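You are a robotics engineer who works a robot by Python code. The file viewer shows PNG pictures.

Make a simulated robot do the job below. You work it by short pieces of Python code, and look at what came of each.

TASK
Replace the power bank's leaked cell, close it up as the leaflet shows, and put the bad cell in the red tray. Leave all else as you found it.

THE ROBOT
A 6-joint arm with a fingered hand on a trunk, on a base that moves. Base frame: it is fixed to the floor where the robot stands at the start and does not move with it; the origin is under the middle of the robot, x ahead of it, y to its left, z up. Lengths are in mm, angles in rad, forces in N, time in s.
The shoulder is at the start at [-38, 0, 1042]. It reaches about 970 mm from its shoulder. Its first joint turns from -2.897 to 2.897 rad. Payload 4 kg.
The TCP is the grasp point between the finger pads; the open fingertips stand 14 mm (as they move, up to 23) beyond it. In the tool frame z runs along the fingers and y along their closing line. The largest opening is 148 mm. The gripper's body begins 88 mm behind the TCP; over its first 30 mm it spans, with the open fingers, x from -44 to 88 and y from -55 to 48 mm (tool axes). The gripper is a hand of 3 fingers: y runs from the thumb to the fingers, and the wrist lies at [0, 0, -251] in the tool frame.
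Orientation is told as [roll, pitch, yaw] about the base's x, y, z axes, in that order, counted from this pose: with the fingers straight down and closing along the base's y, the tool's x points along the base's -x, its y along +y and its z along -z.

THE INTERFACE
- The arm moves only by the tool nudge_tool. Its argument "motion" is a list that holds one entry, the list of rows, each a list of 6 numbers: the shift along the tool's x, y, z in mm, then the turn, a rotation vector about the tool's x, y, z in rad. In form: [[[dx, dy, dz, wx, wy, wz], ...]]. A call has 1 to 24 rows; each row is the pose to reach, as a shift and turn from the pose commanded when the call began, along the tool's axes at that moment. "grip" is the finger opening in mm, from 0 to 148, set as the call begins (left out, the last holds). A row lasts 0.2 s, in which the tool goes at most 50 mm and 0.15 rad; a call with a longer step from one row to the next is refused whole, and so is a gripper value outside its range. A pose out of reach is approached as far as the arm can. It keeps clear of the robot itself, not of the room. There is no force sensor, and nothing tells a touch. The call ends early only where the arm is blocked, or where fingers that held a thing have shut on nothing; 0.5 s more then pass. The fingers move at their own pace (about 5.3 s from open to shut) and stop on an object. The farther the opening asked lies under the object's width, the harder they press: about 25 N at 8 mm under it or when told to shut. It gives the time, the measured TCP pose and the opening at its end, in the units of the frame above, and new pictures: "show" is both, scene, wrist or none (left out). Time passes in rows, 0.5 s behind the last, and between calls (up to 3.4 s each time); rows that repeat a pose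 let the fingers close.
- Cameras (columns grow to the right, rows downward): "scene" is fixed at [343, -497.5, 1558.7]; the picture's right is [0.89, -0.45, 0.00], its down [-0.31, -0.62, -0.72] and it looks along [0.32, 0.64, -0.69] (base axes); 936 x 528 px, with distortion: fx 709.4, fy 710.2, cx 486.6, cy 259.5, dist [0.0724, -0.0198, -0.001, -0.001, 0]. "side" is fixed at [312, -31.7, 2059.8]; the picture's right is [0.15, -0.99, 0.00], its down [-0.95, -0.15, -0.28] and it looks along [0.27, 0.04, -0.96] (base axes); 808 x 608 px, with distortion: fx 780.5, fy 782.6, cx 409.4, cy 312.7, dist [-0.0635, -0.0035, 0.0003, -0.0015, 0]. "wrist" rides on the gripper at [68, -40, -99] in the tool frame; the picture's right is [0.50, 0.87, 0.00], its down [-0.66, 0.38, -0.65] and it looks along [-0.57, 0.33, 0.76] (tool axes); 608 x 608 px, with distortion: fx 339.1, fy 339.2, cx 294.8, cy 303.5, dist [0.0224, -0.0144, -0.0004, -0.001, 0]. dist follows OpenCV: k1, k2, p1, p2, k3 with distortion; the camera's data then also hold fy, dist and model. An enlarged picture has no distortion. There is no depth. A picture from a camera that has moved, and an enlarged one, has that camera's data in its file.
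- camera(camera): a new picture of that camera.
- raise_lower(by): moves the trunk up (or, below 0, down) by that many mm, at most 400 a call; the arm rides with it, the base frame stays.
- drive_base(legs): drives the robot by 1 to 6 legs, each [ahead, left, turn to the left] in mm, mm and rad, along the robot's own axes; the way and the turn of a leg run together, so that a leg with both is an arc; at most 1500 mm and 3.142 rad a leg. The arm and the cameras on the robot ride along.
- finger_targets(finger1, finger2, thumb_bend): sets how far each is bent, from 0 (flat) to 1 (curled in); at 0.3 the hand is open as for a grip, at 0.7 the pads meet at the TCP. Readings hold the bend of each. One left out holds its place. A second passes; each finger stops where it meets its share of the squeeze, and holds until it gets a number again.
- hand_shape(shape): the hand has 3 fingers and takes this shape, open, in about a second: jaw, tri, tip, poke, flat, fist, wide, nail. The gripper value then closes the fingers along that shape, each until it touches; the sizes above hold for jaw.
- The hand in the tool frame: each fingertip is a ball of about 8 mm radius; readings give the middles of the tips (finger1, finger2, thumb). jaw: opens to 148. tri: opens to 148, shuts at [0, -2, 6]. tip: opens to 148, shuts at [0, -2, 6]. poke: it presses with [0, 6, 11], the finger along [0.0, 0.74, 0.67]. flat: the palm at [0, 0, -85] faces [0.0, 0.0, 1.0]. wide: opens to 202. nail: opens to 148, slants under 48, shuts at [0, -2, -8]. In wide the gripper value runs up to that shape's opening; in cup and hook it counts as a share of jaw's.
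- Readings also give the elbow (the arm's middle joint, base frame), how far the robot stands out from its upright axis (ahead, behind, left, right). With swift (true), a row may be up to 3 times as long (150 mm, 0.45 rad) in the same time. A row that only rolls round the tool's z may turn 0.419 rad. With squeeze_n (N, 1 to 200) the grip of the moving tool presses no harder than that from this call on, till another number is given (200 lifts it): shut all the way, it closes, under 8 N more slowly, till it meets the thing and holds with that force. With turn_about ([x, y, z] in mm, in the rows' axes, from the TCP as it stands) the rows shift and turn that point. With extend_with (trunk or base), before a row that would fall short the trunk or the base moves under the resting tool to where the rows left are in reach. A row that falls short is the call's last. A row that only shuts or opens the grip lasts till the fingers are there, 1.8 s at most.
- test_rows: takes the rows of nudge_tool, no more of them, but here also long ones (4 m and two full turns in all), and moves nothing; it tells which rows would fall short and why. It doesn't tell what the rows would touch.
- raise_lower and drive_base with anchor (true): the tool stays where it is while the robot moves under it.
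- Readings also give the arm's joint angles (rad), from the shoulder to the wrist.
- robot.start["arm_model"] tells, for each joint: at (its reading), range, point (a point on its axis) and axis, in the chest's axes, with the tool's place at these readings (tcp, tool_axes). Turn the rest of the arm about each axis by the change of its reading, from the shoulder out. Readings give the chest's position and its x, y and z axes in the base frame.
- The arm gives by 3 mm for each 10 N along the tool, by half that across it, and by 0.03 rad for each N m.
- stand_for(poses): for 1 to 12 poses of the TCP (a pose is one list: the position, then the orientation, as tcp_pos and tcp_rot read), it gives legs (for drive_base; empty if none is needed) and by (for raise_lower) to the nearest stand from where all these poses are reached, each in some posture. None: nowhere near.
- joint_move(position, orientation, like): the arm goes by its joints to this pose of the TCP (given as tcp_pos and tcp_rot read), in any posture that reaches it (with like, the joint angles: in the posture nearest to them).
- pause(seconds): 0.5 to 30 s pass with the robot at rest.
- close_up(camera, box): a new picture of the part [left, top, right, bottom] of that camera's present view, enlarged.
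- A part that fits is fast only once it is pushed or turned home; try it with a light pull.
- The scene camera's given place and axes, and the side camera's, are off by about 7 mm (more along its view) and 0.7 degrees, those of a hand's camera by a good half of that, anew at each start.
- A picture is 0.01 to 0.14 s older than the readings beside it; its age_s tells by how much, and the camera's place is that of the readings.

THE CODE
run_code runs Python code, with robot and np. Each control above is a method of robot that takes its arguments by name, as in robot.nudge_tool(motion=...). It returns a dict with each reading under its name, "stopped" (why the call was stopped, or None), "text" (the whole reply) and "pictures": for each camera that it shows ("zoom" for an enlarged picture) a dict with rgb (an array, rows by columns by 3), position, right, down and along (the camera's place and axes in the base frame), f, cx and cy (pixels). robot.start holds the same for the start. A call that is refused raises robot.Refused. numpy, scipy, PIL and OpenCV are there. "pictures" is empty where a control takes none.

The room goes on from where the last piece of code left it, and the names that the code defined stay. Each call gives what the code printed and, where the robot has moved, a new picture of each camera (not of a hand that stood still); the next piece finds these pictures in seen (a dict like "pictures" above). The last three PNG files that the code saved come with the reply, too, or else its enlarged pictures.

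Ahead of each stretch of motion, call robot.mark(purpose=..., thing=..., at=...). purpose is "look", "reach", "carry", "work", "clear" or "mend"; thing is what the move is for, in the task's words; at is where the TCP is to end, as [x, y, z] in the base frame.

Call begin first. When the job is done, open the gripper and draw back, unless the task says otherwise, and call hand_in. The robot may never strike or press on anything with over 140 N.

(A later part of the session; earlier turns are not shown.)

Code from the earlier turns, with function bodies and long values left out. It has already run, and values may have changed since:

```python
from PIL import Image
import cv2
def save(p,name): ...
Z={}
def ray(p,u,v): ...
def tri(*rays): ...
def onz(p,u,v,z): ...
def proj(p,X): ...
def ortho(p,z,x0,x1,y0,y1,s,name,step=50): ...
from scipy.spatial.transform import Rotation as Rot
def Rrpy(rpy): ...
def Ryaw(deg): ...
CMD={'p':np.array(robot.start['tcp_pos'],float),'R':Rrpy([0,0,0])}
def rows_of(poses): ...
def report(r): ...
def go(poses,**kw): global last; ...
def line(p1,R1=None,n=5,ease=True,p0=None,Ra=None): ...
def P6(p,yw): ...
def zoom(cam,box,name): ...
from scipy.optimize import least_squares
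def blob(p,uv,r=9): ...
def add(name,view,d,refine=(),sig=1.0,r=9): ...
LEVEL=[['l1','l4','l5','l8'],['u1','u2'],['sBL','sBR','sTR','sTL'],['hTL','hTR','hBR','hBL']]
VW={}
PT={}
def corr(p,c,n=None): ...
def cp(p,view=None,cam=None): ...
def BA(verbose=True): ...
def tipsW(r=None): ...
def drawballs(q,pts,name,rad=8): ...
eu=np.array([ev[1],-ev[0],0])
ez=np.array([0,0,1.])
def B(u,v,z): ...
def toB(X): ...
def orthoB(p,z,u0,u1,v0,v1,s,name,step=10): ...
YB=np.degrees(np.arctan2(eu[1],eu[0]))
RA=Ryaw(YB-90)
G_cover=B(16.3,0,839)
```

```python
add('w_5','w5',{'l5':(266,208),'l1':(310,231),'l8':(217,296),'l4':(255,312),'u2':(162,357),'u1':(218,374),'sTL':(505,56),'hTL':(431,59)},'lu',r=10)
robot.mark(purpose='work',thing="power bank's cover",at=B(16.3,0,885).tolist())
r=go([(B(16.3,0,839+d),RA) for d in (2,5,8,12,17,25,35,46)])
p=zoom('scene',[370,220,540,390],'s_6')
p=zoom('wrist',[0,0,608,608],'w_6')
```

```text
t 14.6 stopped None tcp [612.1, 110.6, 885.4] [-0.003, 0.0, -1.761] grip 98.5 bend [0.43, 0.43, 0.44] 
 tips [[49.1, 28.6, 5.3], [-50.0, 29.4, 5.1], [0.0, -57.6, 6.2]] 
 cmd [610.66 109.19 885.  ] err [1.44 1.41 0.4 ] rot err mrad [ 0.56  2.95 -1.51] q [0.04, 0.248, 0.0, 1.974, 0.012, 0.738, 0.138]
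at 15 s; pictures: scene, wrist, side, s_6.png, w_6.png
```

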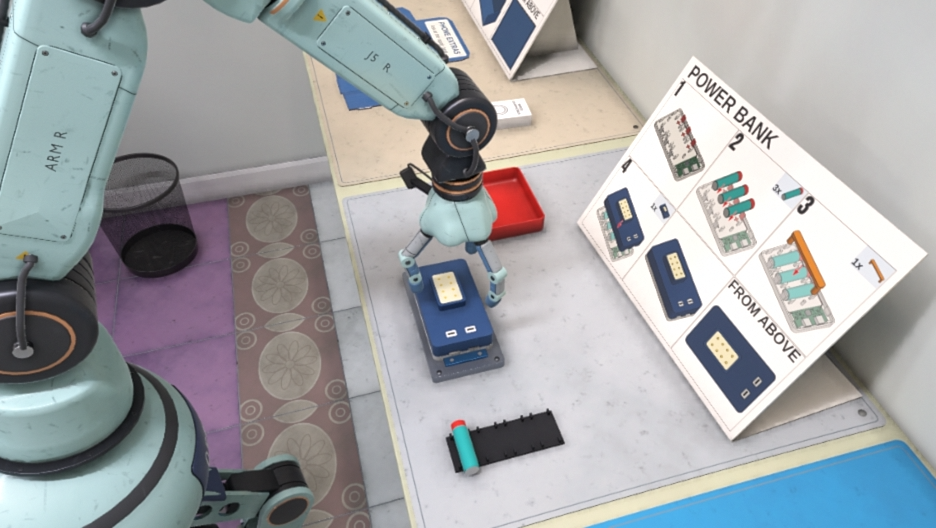

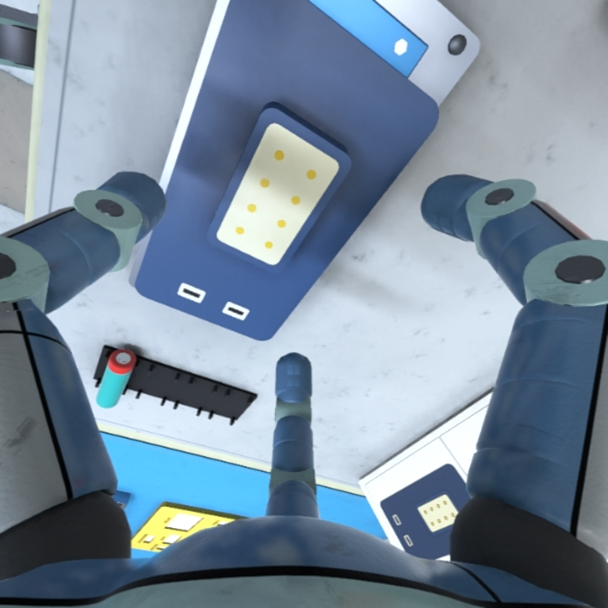

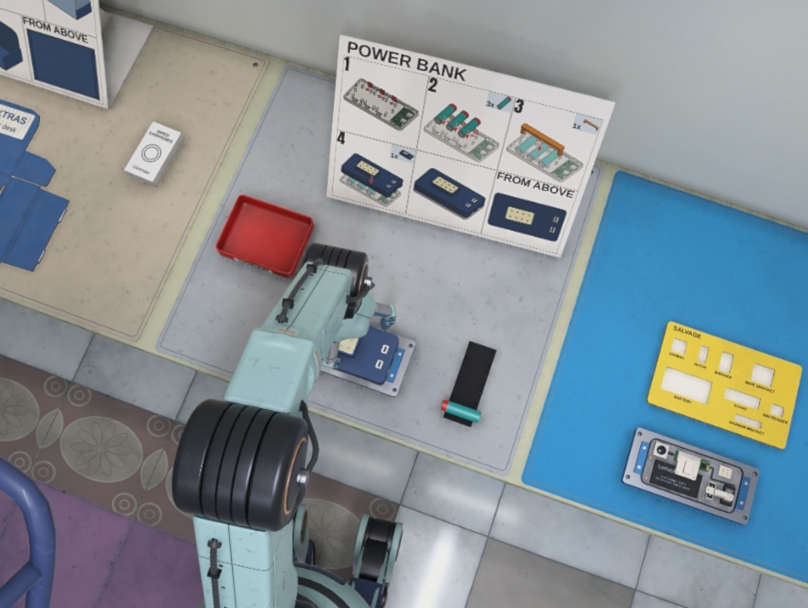

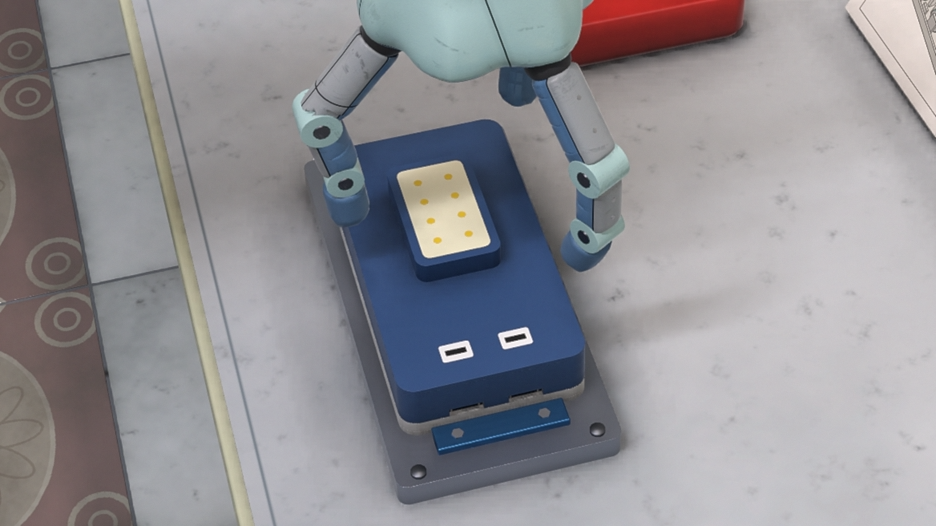

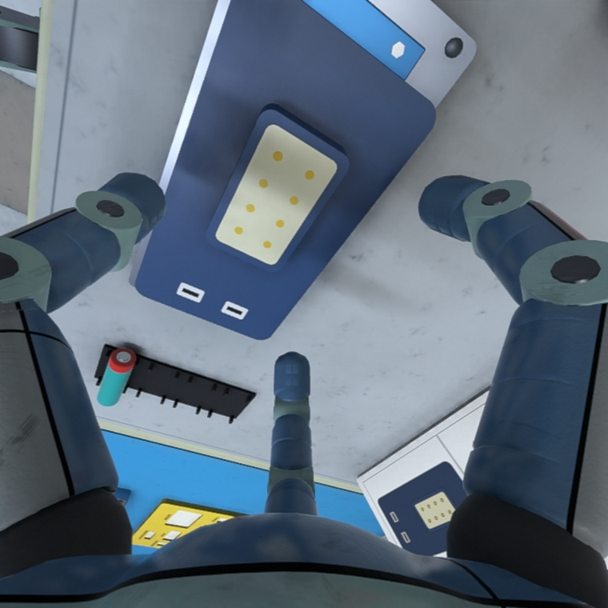

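```python
add('w_6','w6',{'l5':(277,156),'l1':(309,175),'l8':(238,231),'l4':(267,245),'u2':(190,293),'u1':(234,310),'sTL':(453,47),'hTL':(398,49)},'lu',r=8)
BA(False)
ev=(PT['sBL']-PT['sBR']+PT['sTL']-PT['sTR']);ev[2]=0;ev/=np.linalg.norm(ev);eu=np.array([ev[1],-ev[0],0])
C0=np.mean([PT[k] for k in LEVEL[2]],0);print(C0);C0[2]=0
YB=np.degrees(np.arctan2(eu[1],eu[0]));print(YB,PT['u1'])
CMD['p']=CMD['p']+[1.1,1.3,0]
RA=Ryaw(YB-90);RB=Ryaw(YB-180)
G_cover=B(0,26,838)
robot.mark(purpose='mend',thing="power bank's cover",at=G_cover.tolist())
r=go(line(B(0,26,874),RB,n=14)+line(G_cover,RB,n=4,p0=B(0,26,874),Ra=RB),grip=118)
p=zoom('scene',[370,220,540,390],'s_7')
p=zoom('wrist',[0,0,608,608],'w_7')
```

```text
rms 0.3162322230578677 max 1.3993363198157023
wrist [ 0.78 -0.05 -0.14] [-3.19 -0.46 -4.7 ] sd [1.06 1.84 1.85 2.05 2.65 2.81]
scene [-3.16  1.43  3.56] [-4.04  6.28  8.03] sd [3.62 3.6  3.4  3.66 3.85 3.93]
side [ 1.21 -0.56 -5.33] [ 4.32 -0.02 -0.18] sd [3.96 3.93 4.73 3.09 3.1  3.35]
[594.86 111.51 814.16]
-10.824229550398579 [596.87  51.77 843.05]
t 18.7 stopped None tcp [600.6, 137.3, 838.1] [0.0, -0.004, 2.952] grip 117.3 bend [0.38, 0.38, 0.39] 
 tips [[58.0, 33.2, 6.3], [-58.1, 32.8, 5.6], [0.0, -67.5, 5.3]] 
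 cmd [599.74 137.04 838.  ] err [0.86 0.26 0.1 ] rot err mrad [ 0.75  3.93 -0.67] q [-0.021, 0.318, 0.0, 2.042, -0.005, 0.604, 1.782]
at 19 s; pictures: scene, wrist, side, s_7.png, w_7.png
```

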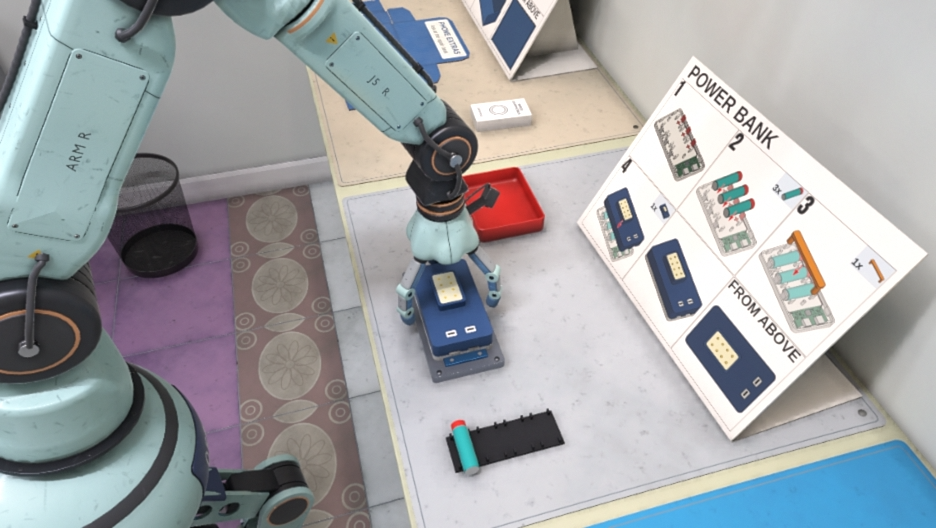

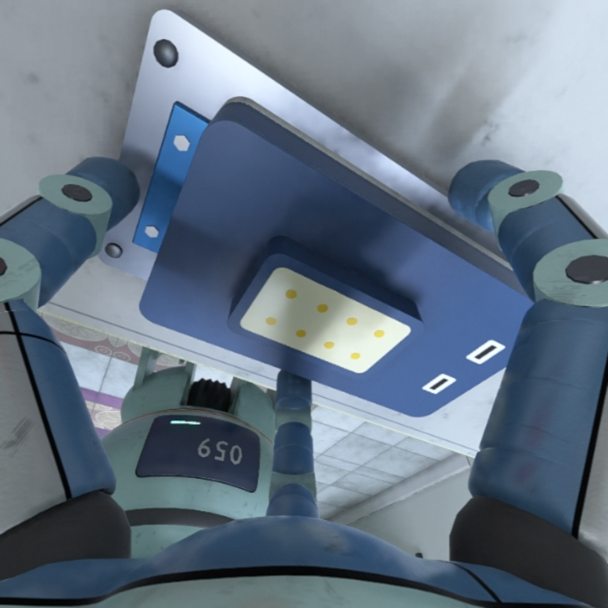

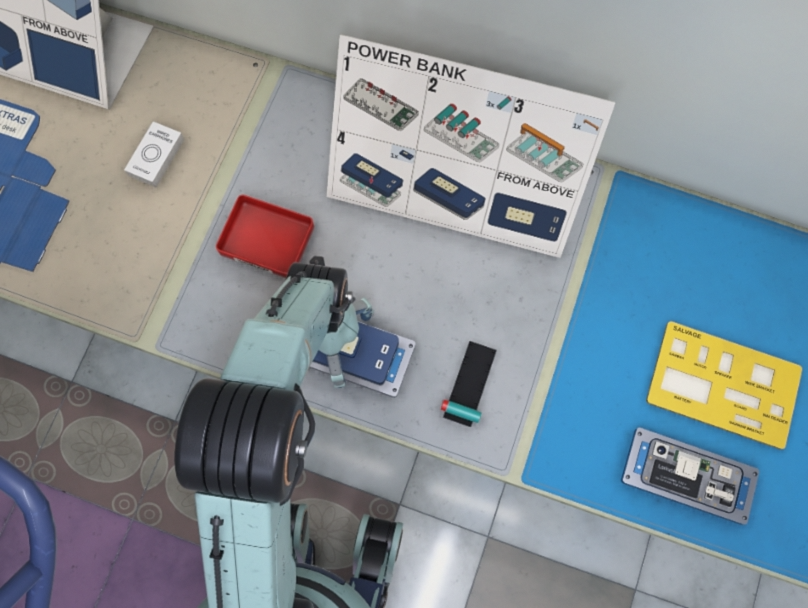

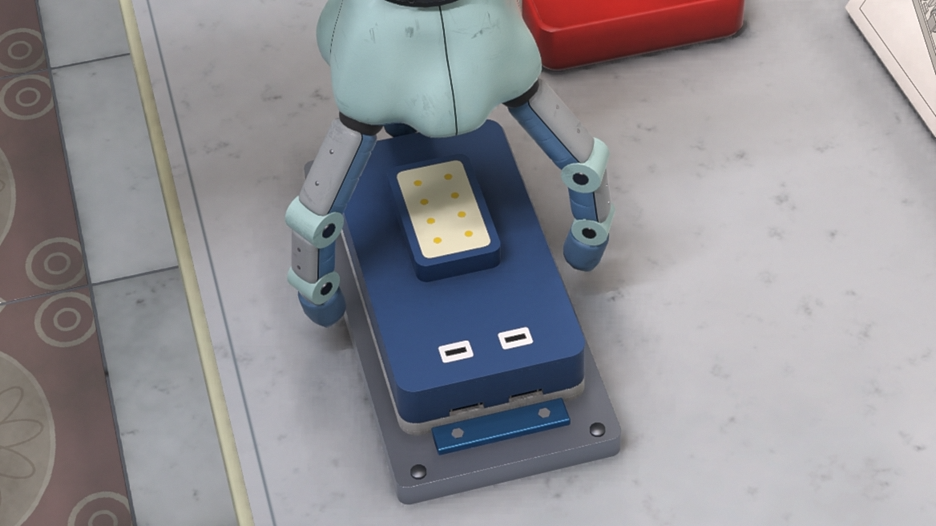

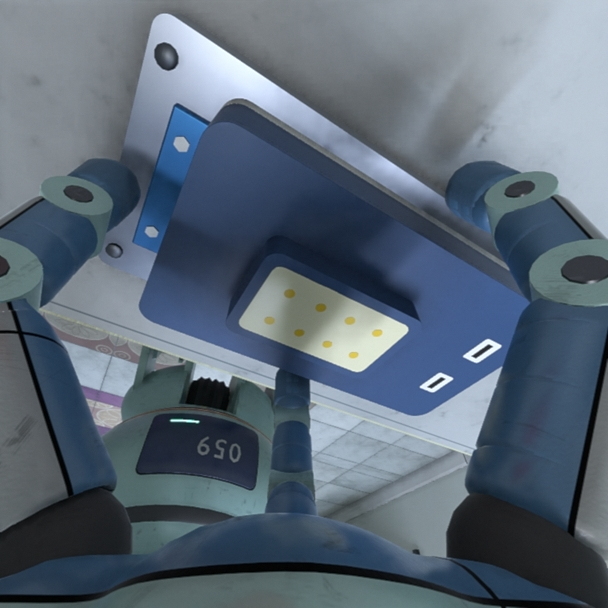

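```python
add('w_7','w7',{'l1':(289,293),'l4':(377,333),'l5':(269,320),'l8':(353,355),'u1':(482,350),'u2':(436,382),'sTL':(166,56),'sBL':(114,251),'hTL':(181,144),'hBL':(151,232)},'lu',r=8)
BA(False);print(toB(np.mean([PT[k] for k in LEVEL[2]],0)),toB(PT['u1']))
r=go([(G_cover,RB)],grip=0,squeeze_n=45)
print(r['text'])
p=zoom('scene',[370,220,540,390],'s_8')
p=zoom('wrist',[0,0,608,608],'w_8')
```

```text
rms 0.3161007863922951 max 1.443410425988609
wrist [0.95 0.76 0.34] [-2.42 -1.44 -4.36] sd [0.58 1.64 1.79 1.73 1.75 2.16]
scene [-2.94  1.15  4.96] [-4.5   6.63  8.39] sd [3.55 3.56 3.06 3.62 3.67 3.5 ]
side [ 1.13 -0.64 -3.01] [4.43 0.42 0.23] sd [3.86 3.86 3.81 3.04 3.04 2.67]
[  0.48  -0.54 814.55] [ 13.63 -58.69 843.34]
t 20.8 stopped None tcp [600.6, 137.5, 838.1] [0.0, -0.006, 2.952] grip 87.5 bend [0.46, 0.47, 0.47] 
 tips [[46.0, 24.8, 6.2], [-44.6, 24.8, 6.6], [-0.2, -51.6, 5.9]] 
 cmd [599.74 137.04 838.  ] err [0.86 0.46 0.1 ] rot err mrad [ 1.13  5.89 -0.67] q [-0.021, 0.318, 0.0, 2.042, -0.005, 0.604, 1.78]
clock: 20.8
tcp_pos: [600.6, 137.5, 838.1]
tcp_rot: [0.0, -0.006, 2.952]
grip_width: 87.5
shape: jaw
bend: [0.46, 0.47, 0.47]
fingertips: [[46.0, 24.8, 6.2], [-44.6, 24.8, 6.6], [-0.2, -51.6, 5.9]]
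joint angles: [-0.021, 0.318, 0.0, 2.042, -0.005, 0.604, 1.78]
elbow: [375.1, 130.4, 1352.1]
joints allow a turn about the tool's z of: [1.222, -4.712]
trunk travel left (down, up): [-193.0, 124.0]
robot x, y, heading: [198.3, 128.0, 0.0]
stands out: [502.0, 310.0, 349.0, 260.0]
chest position: [131.8, 128.1, 1046.7]
chest axes: [[0.9834, -0.0034, -0.1815], [0.0035, 1.0, 0.0], [0.1815, -0.0006, 0.9834]]
at 21 s; pictures: scene, wrist, side, s_8.png, w_8.png
```

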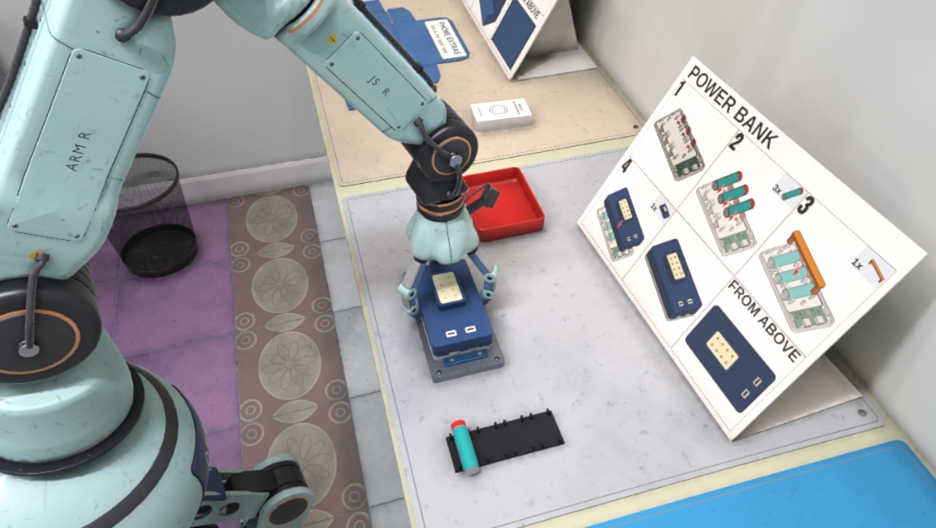

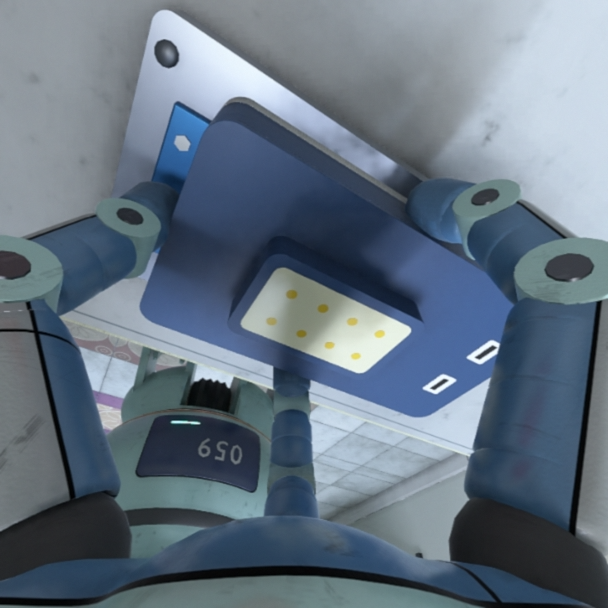

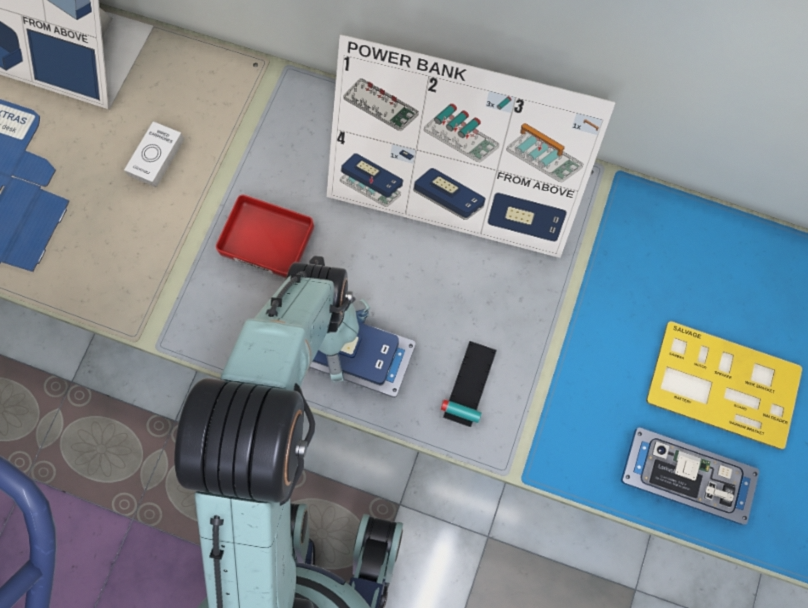

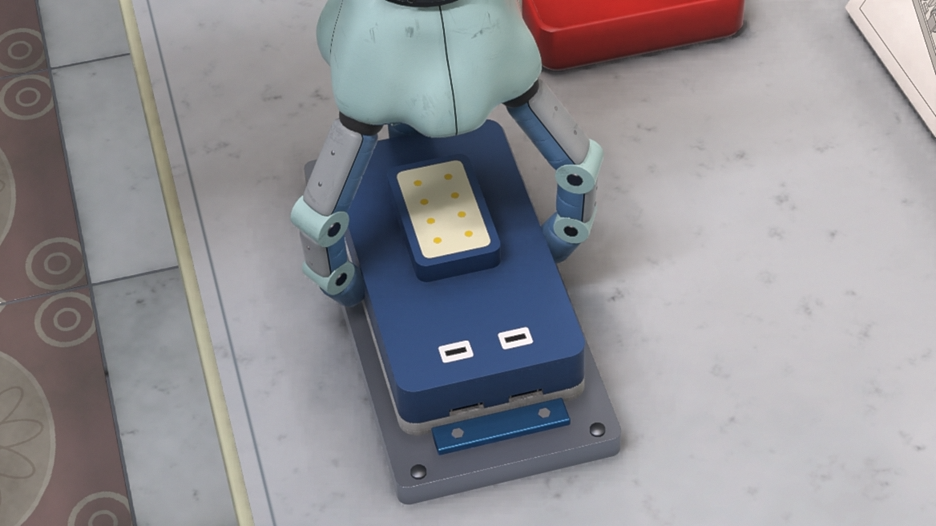

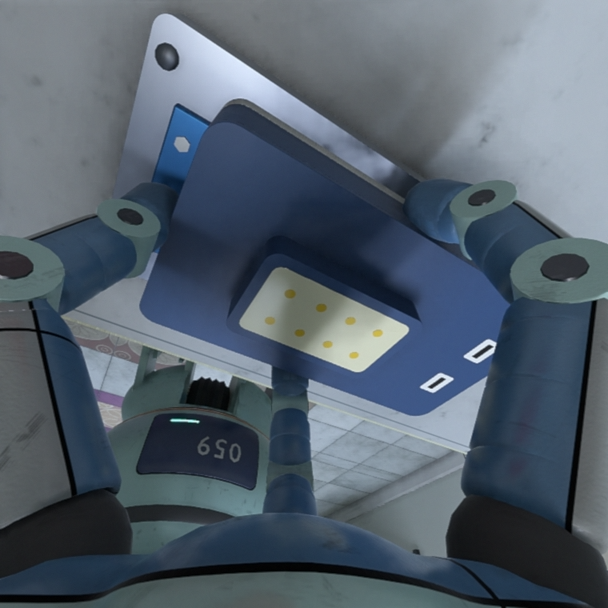

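```python
robot.mark(purpose='work',thing="power bank's cover",at=B(0,26,850).tolist())
r=go([(B(0,26,838+d),RB) for d in (3,6,9,12)])
p=zoom('scene',[370,220,540,390],'s_9')
p=zoom('wrist',[0,0,608,608],'w_9')
```

```text
t 22.2 stopped None tcp [600.7, 137.3, 849.8] [0.0, -0.004, 2.952] grip 83.5 bend [0.46, 0.47, 0.48] 
 tips [[46.4, 23.3, 5.4], [-44.7, 23.4, 6.6], [0.0, -47.6, 4.6]] 
 cmd [599.74 137.04 850.  ] err [ 0.96  0.26 -0.2 ] rot err mrad [ 0.75  3.93 -0.67] q [-0.023, 0.293, 0.0, 2.037, -0.003, 0.634, 1.78]
at 22 s; pictures: scene, wrist, side, s_9.png, w_9.png
```

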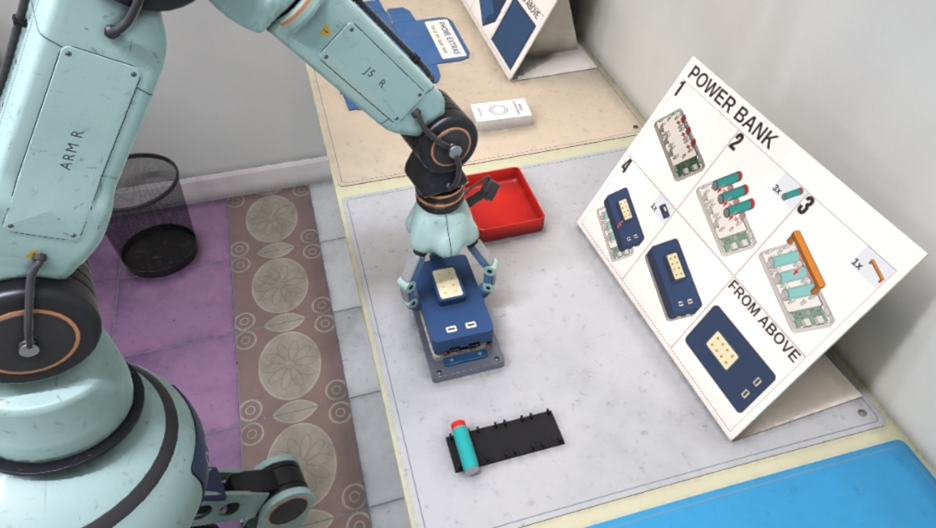

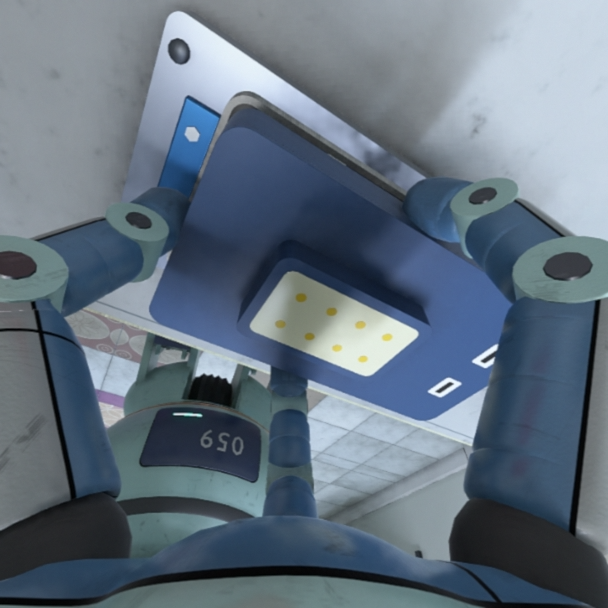

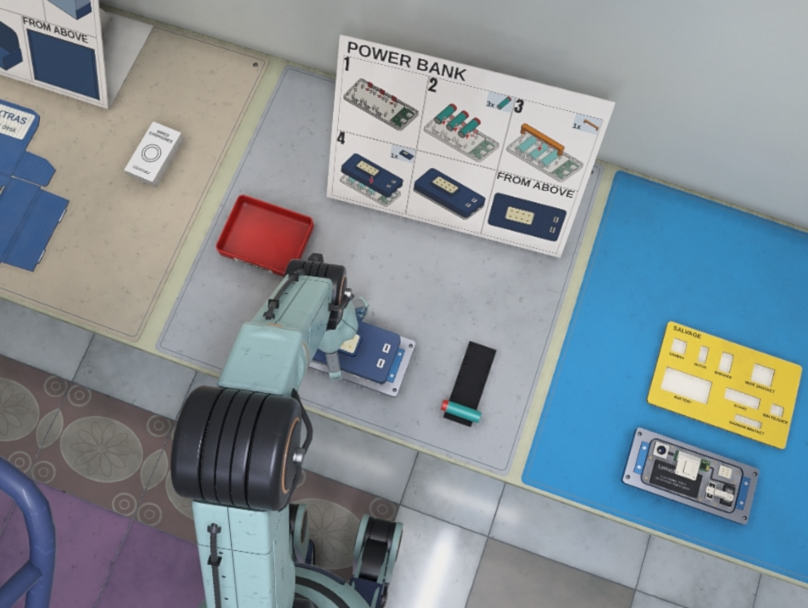

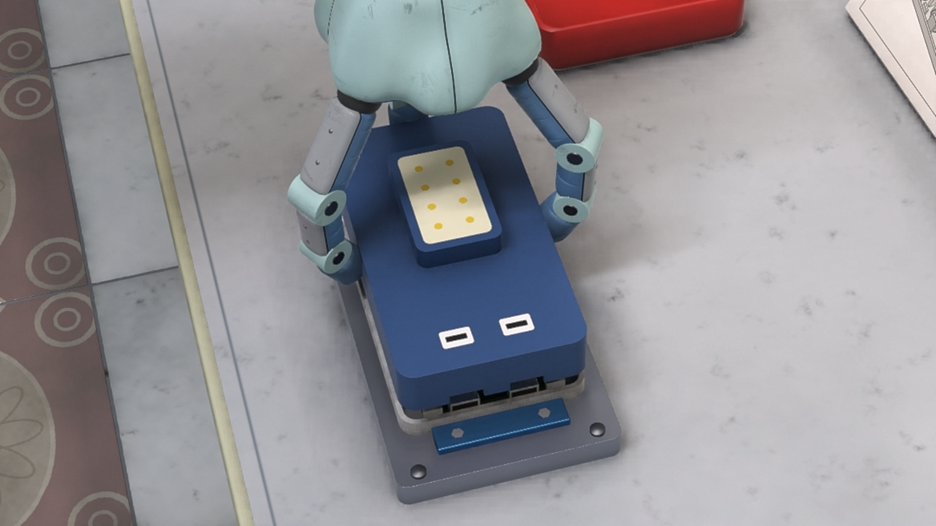

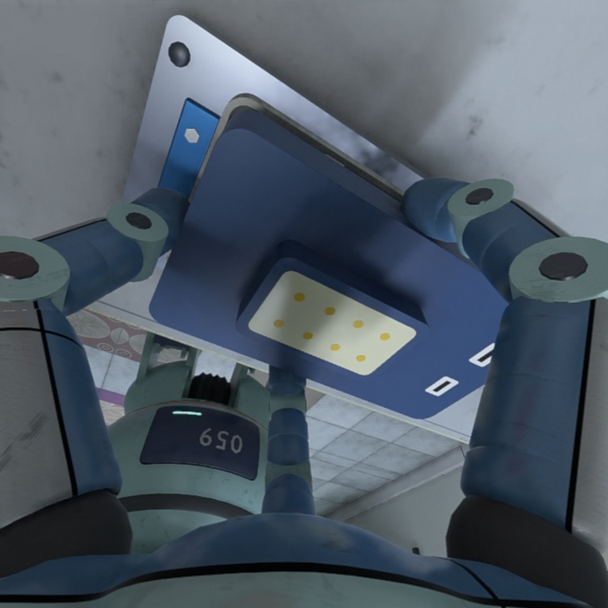

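```python
def setframe():
    global ev,eu,C0,YB,RA,RB
    ev=(PT['sBL']-PT['sBR']+PT['sTL']-PT['sTR']);ev[2]=0;ev/=np.linalg.norm(ev);eu=np.array([ev[1],-ev[0],0])
    C0=np.mean([PT[k] for k in LEVEL[2]],0);C0[2]=0
    YB=np.degrees(np.arctan2(eu[1],eu[0]));RA=Ryaw(YB-90);RB=Ryaw(YB-180)
def coverpose(obs,init=np.zeros(6)):
    c=B(0,0,PT['u1'][2]);E=np.c_[eu,ev,ez]
    def f(x):
        R=Rot.from_rotvec(E@x[3:]).as_matrix();res=[]
        for q,d in obs:
            X=np.array([R@(PT[k]-c)+c+E@x[:3] for k in d]);res.append((proj(q,X)-np.array([blob(q,d[k],8 if k[0]=='l' else 20) for k in d])).ravel())
        return np.concatenate(res)
    s=least_squares(f,init,x_scale=[1,1,1,.01,.01,.01]);print('cover shift uvz',s.x[:3],'rot deg about u,v,z',np.degrees(s.x[3:]),'rms',np.sqrt(np.mean(s.fun**2)));return s.x
ow=(cp(Z['w_9']),{'l1':(299,297),'l4':(385,337),'l5':(279,323),'l8':(360,358),'u2':(442,387)})
os_=(cp(Z['s_9']),{'l1':(450,162),'l4':(470,219),'l5':(418,169),'l8':(438,226),'u1':(516,325),'u2':(456,337)})
coverpose([ow]);coverpose([ow,os_])
def zsweep(qs,box,zs):
    out=[]
    for z in zs:
        ims=[cv2.cvtColor(orthoB(q,z,*box,3,None),cv2.COLOR_RGB2GRAY).astype(float) for q in qs]
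        ims=[cv2.GaussianBlur(i,(0,0),1.5)-cv2.GaussianBlur(i,(0,0),10) for i in ims]
        out.append(np.corrcoef(ims[0].ravel(),ims[1].ravel())[0,1])
    i=np.argmax(out);print('z',zs[i],out[i])
zsweep([cp(Z['b1'],'side'),cp(Z['b2'],'scene')],(65,100,-80,40),np.arange(796,812,0.25))
zsweep([cp(Z['w1_2'],'w2'),cp(Z['b2'],'scene')],(70,110,-80,40),np.arange(796,812,0.25))
orthoB(cp(Z['o0'],'side'),804,-130,300,-300,300,1.6,'o1.png',50);
```

```text
cover shift uvz [-1.62 -6.27  9.73] rot deg about u,v,z [-1.18  0.7   0.26] rms 0.668596212293334
cover shift uvz [ 0.42 -4.05 12.63] rot deg about u,v,z [-0.44 -0.31 -0.56] rms 1.06701644015993
z 799.25 0.4184670817914552
z 802.0 0.7978939084158467
at 22 s; pictures: o1.png
```

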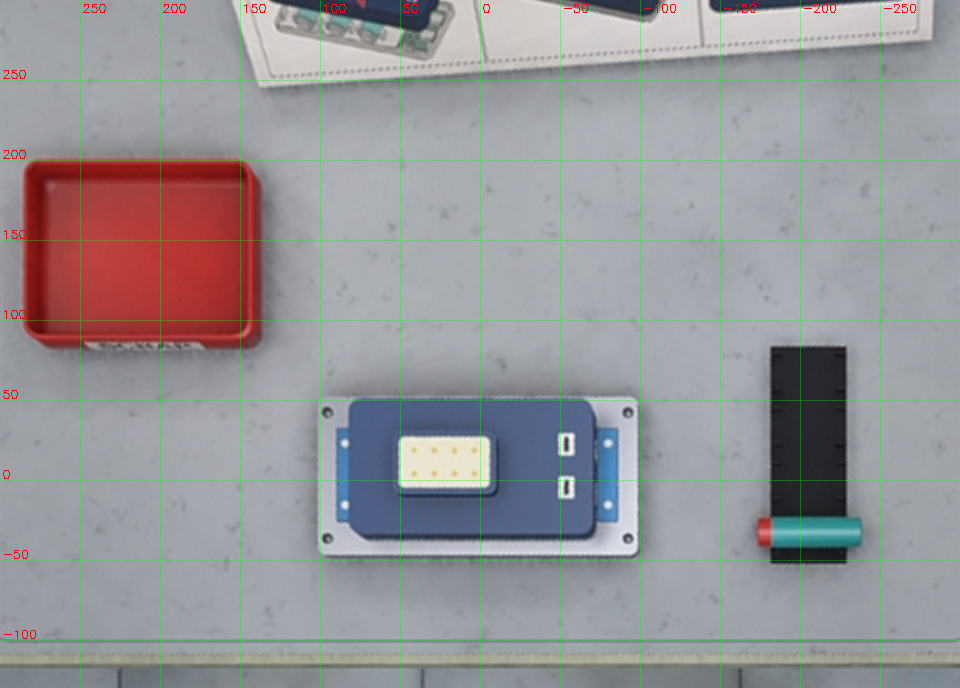

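```python
setframe()
def elev(p,axis,c,a0,a1,z0,z1,s,name,step=5):
    A,Zz=np.meshgrid(np.arange(a0,a1,1/s),np.arange(z1,z0,-1/s))
    P=C0+Zz[...,None]*ez+((c*ev+A[...,None]*eu) if axis=='v' else (c*eu+A[...,None]*ev))
    uv=proj(p,P).astype(np.float32);im=cv2.remap(p['rgb'],uv[...,0],uv[...,1],cv2.INTER_CUBIC).copy();g=im.copy()
    for z in np.arange(np.ceil(z0/step)*step,z1,step):
        r=int(round((z1-z)*s));cv2.line(g,(0,r),(im.shape[1],r),(0,255,0),1)
    for a in np.arange(np.ceil(a0/10)*10,a1,10):
        r=int(round((a-a0)*s));cv2.line(g,(r,0),(r,im.shape[0]),(0,255,0),1)
    im=cv2.addWeighted(im,0.65,g,0.35,0)
    for z in np.arange(np.ceil(z0/step)*step,z1,step): cv2.putText(im,str(int(z)),(2,int(round((z1-z)*s))-2),0,0.4,(255,0,0),1)
    for a in np.arange(np.ceil(a0/10)*10,a1,10): cv2.putText(im,str(int(a)),(int(round((a-a0)*s))+2,12),0,0.4,(255,0,0),1)
    Image.fromarray(im).save(name)
from scipy.interpolate import CubicSpline
def arc(p1,R1=None,h=None,up=None,down=30,step=32,endstep=5,n=None):
    # flowing path: straight up, rounded corners, straight down
    p0=CMD['p'].copy();p1=np.array(p1,float);Ra=CMD['R'];R1=Ra if R1 is None else R1
    a=np.r_[p0[:2],h];b=np.r_[p1[:2],h];L=np.linalg.norm(b-a);d=(b-a)/max(L,1e-6)
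    r0=min(25,max(0,(h-p0[2])*0.45),L/2);r1=min(25,max(0,(h-p1[2])*0.45),L/2)
    def bez(A,Bb,C): t=np.linspace(0,1,30)[:,None];return (1-t)**2*A+2*t*(1-t)*Bb+t*t*C
    P=np.vstack([p0,bez(a-r0*ez,a,a+r0*d),bez(b-r1*d,b,b-r1*ez),p1])
    fr=np.clip(((P-a)@d)/max(L,1e-6),0,1);rv=Rot.from_matrix(R1@Ra.T).as_rotvec()
    S=np.r_[0,np.cumsum(np.maximum(np.linalg.norm(np.diff(P,axis=0),axis=1),np.abs(np.diff(fr))*np.linalg.norm(rv)*step/0.12)+1e-9)]
    n=n or min(24,int(np.ceil(S[-1]/step*1.3)))
    t=np.arange(1,n+1)/n;s=S[-1]*(0.35*t+0.65*t*t*(3-2*t))
    return [(np.array([np.interp(x,S,P[:,k]) for k in range(3)]),Rot.from_rotvec(rv*np.interp(x,S,fr)).as_matrix()@Ra) for x in s]
elev(cp(Z['b2'],'scene'),'v',-74.3,-50,50,800,850,9,'e1.png')
PARK_cover=B(150,-70,817)
robot.mark(purpose='carry',thing="power bank's cover",at=PARK_cover.tolist())
r=go(arc(B(150,-70,824),RB,h=890,step=26)+[(B(150,-70,820),RB),(B(150,-70,817),RB)])
p=zoom('scene',[500,260,680,420],'s_10')
p=zoom('wrist',[0,0,608,608],'w_10')
```

```text
t 25.7 stopped None tcp [729.2, 13.2, 817.0] [-0.001, 0.002, 2.953] grip 83.3 bend [0.46, 0.47, 0.48] 
 tips [[46.2, 26.3, 5.8], [-44.3, 24.1, 6.5], [-0.5, -46.6, 4.7]] 
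 cmd [729.37  13.9  817.  ] err [-0.17 -0.7   0.  ] rot err mrad [ 0.61 -2.15  0.75] q [0.202, 0.634, 0.0, 1.494, 0.051, 0.836, 1.524]
at 26 s; pictures: scene, wrist, side, e1.png, s_10.png, w_10.png
```

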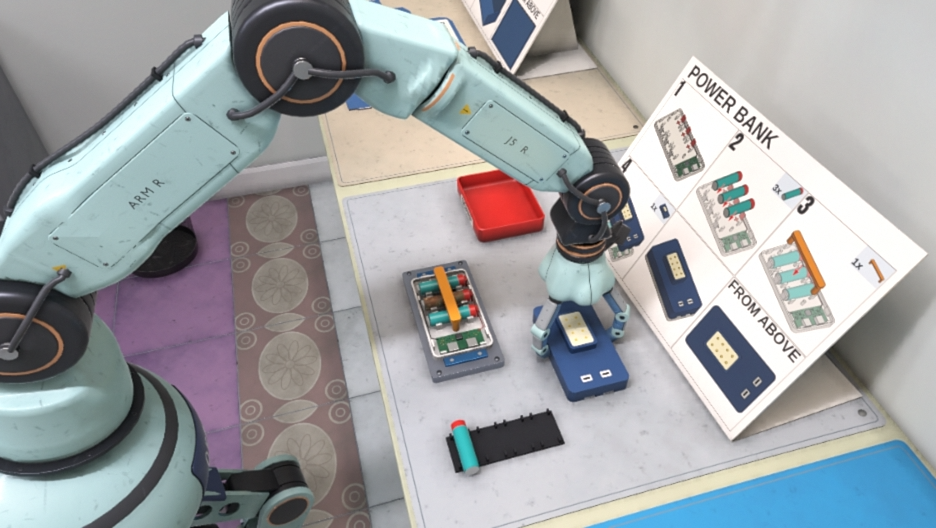

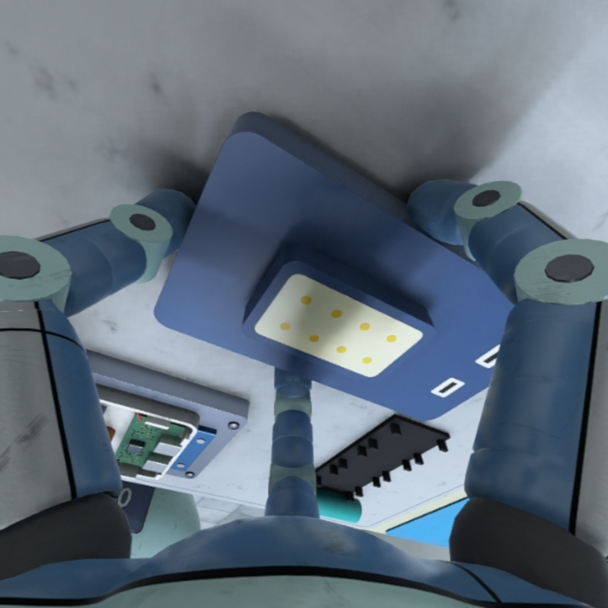

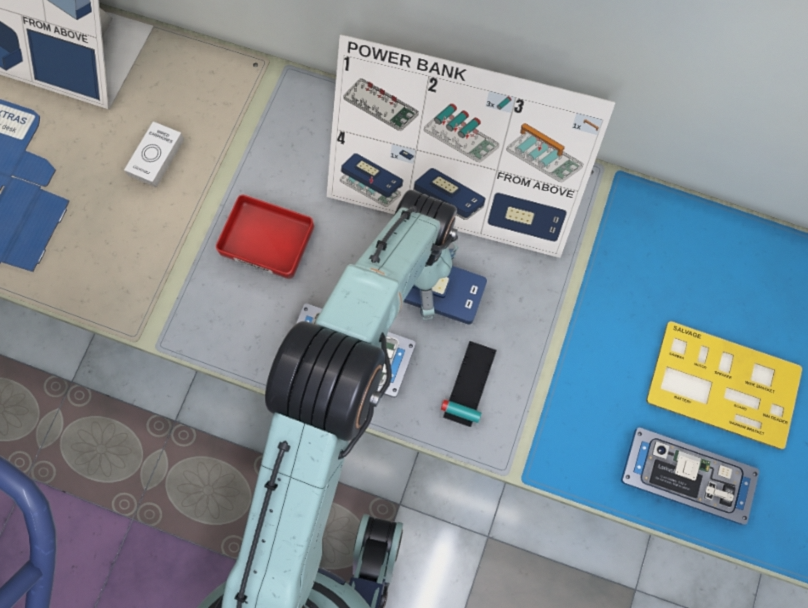

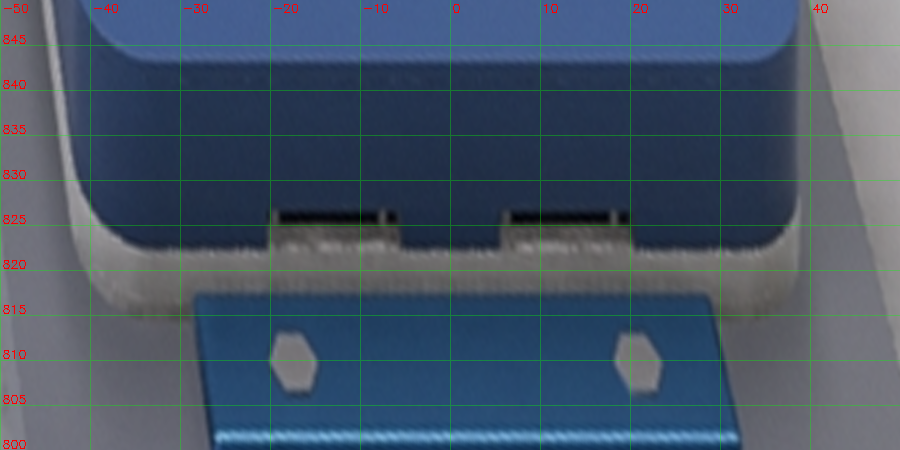

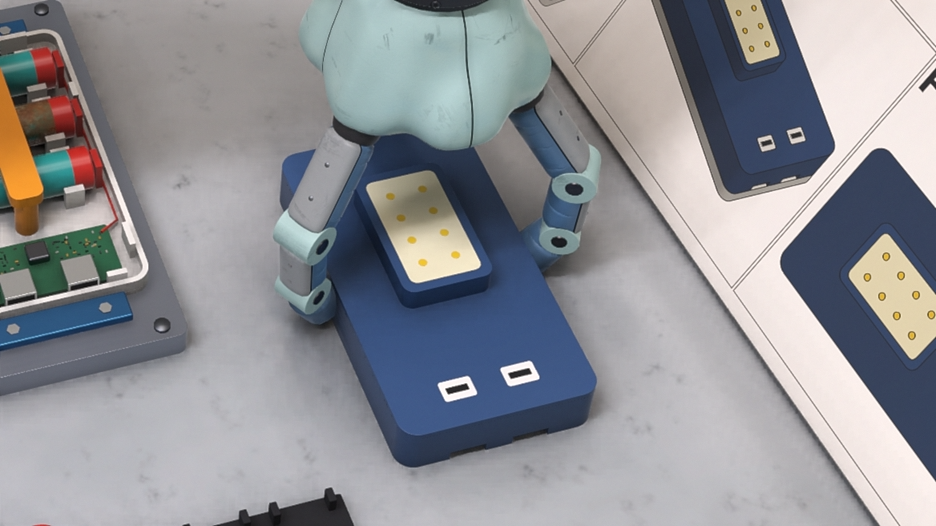

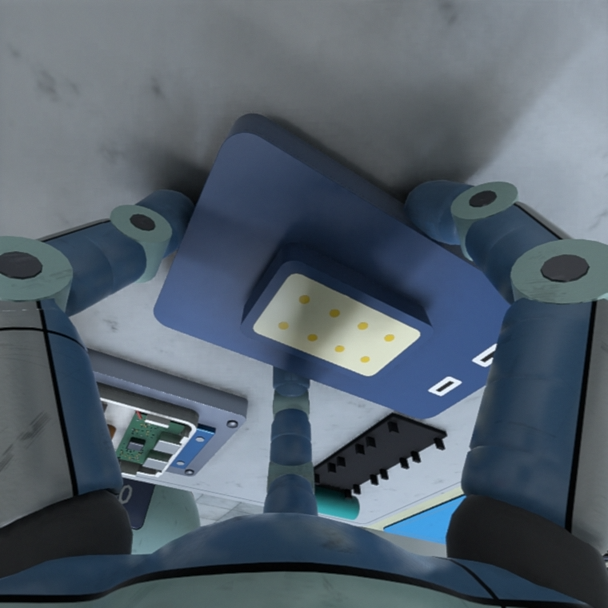

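```python
p=zoom('scene',[375,258,531,362],'in1')
p=zoom('scene',[405,262,495,335],'in2')
orthoB(cp(Z['in1']),840,-55,55,-90,90,5.5,'o1.png');
```

```text
at 26 s; pictures: in1.png, in2.png, o1.png
```

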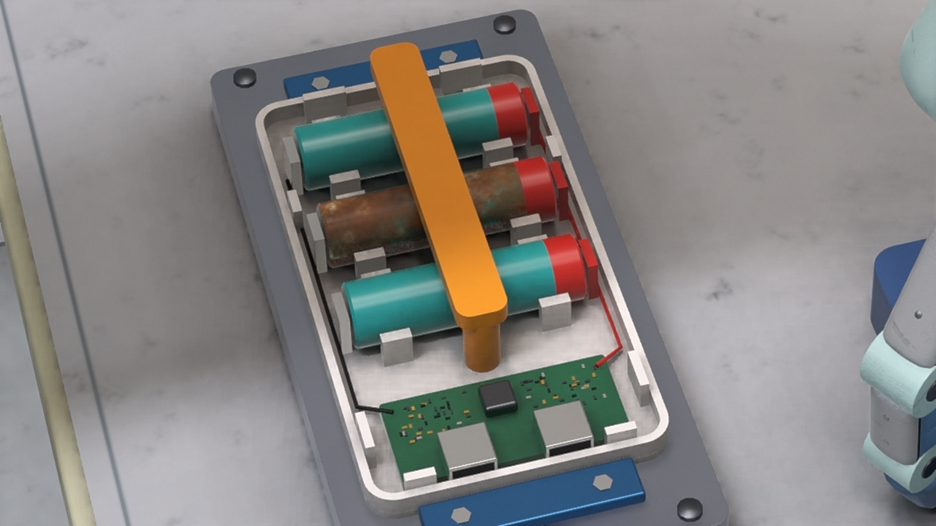

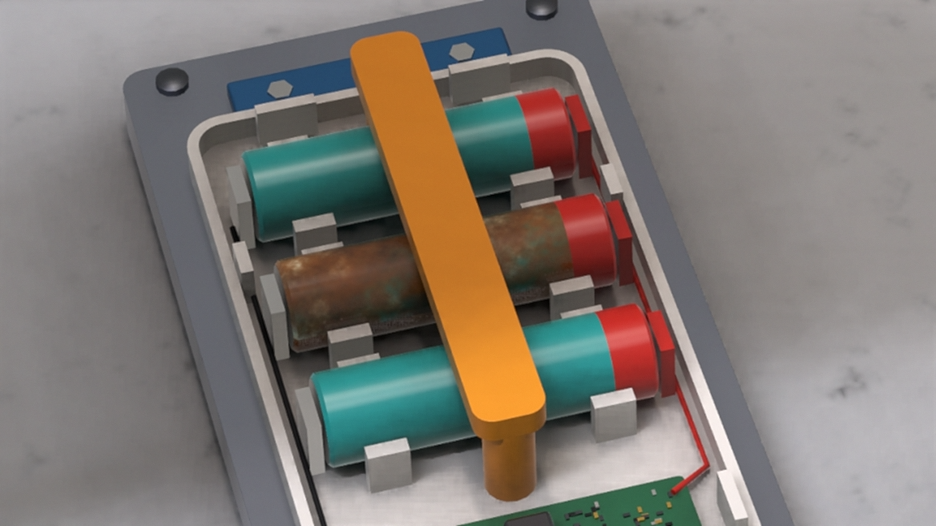

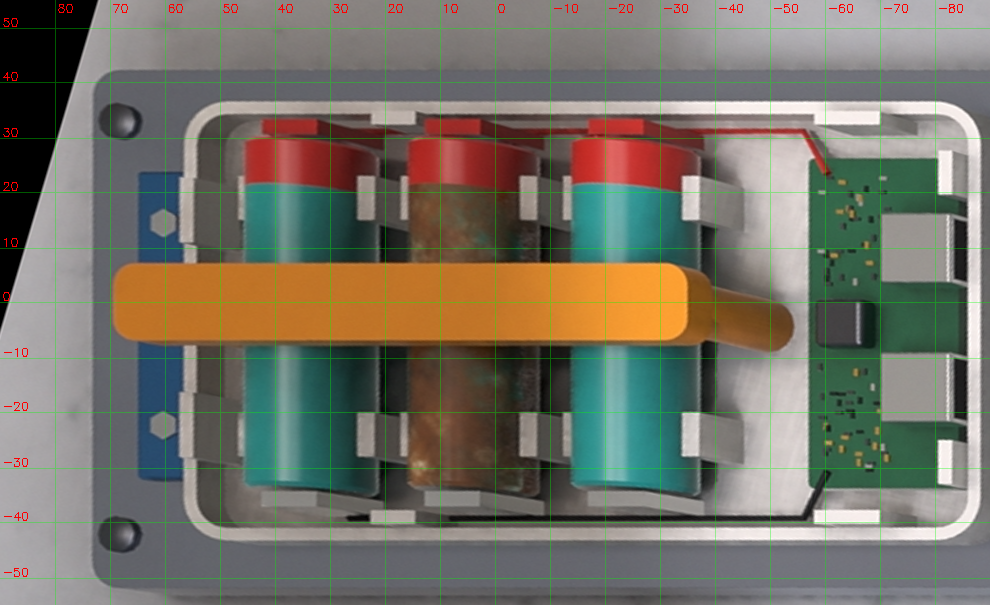

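```python
robot.mark(purpose='clear',thing="power bank's cover",at=B(150,-70,870).tolist())
r=go([(CMD['p'],RB)],grip=112)
p=zoom('scene',[500,260,680,420],'s_11')
p=zoom('wrist',[0,0,608,608],'w_11')
robot.mark(purpose='reach',thing="orange hold-down bar",at=B(0,10.5,868).tolist())
r=go(arc(B(0,10.5,868),RB,h=885,step=30),grip=130)
p=zoom('wrist',[0,0,608,608],'w_12')
p=zoom('wrist',[150,90,470,410],'w_12z')
```

```text
t 27.1 stopped None tcp [729.5, 12.4, 816.6] [0.001, 0.002, 2.953] grip 113.8 bend [0.39, 0.39, 0.39] 
 tips [[55.9, 32.8, 5.7], [-55.6, 32.4, 6.1], [0.1, -63.3, 5.9]] 
 cmd [729.37  13.9  817.  ] err [ 0.13 -1.5  -0.4 ] rot err mrad [-1.36 -1.78  0.74] q [0.202, 0.634, 0.0, 1.494, 0.049, 0.836, 1.524]
t 29.8 stopped None tcp [596.1, 123.1, 868.5] [0.001, 0.0, 2.953] grip 129.1 bend [0.35, 0.35, 0.36] 
 tips [[62.4, 37.0, 6.4], [-62.9, 35.4, 6.6], [0.7, -73.3, 6.5]] 
 cmd [597.2  121.19 868.  ] err [-1.1   1.91  0.5 ] rot err mrad [-0.98  0.19  0.74] q [0.012, 0.25, 0.0, 2.042, 0.003, 0.67, 1.74]
at 30 s; pictures: scene, wrist, side, w_11.png, w_12.png, w_12z.png
```

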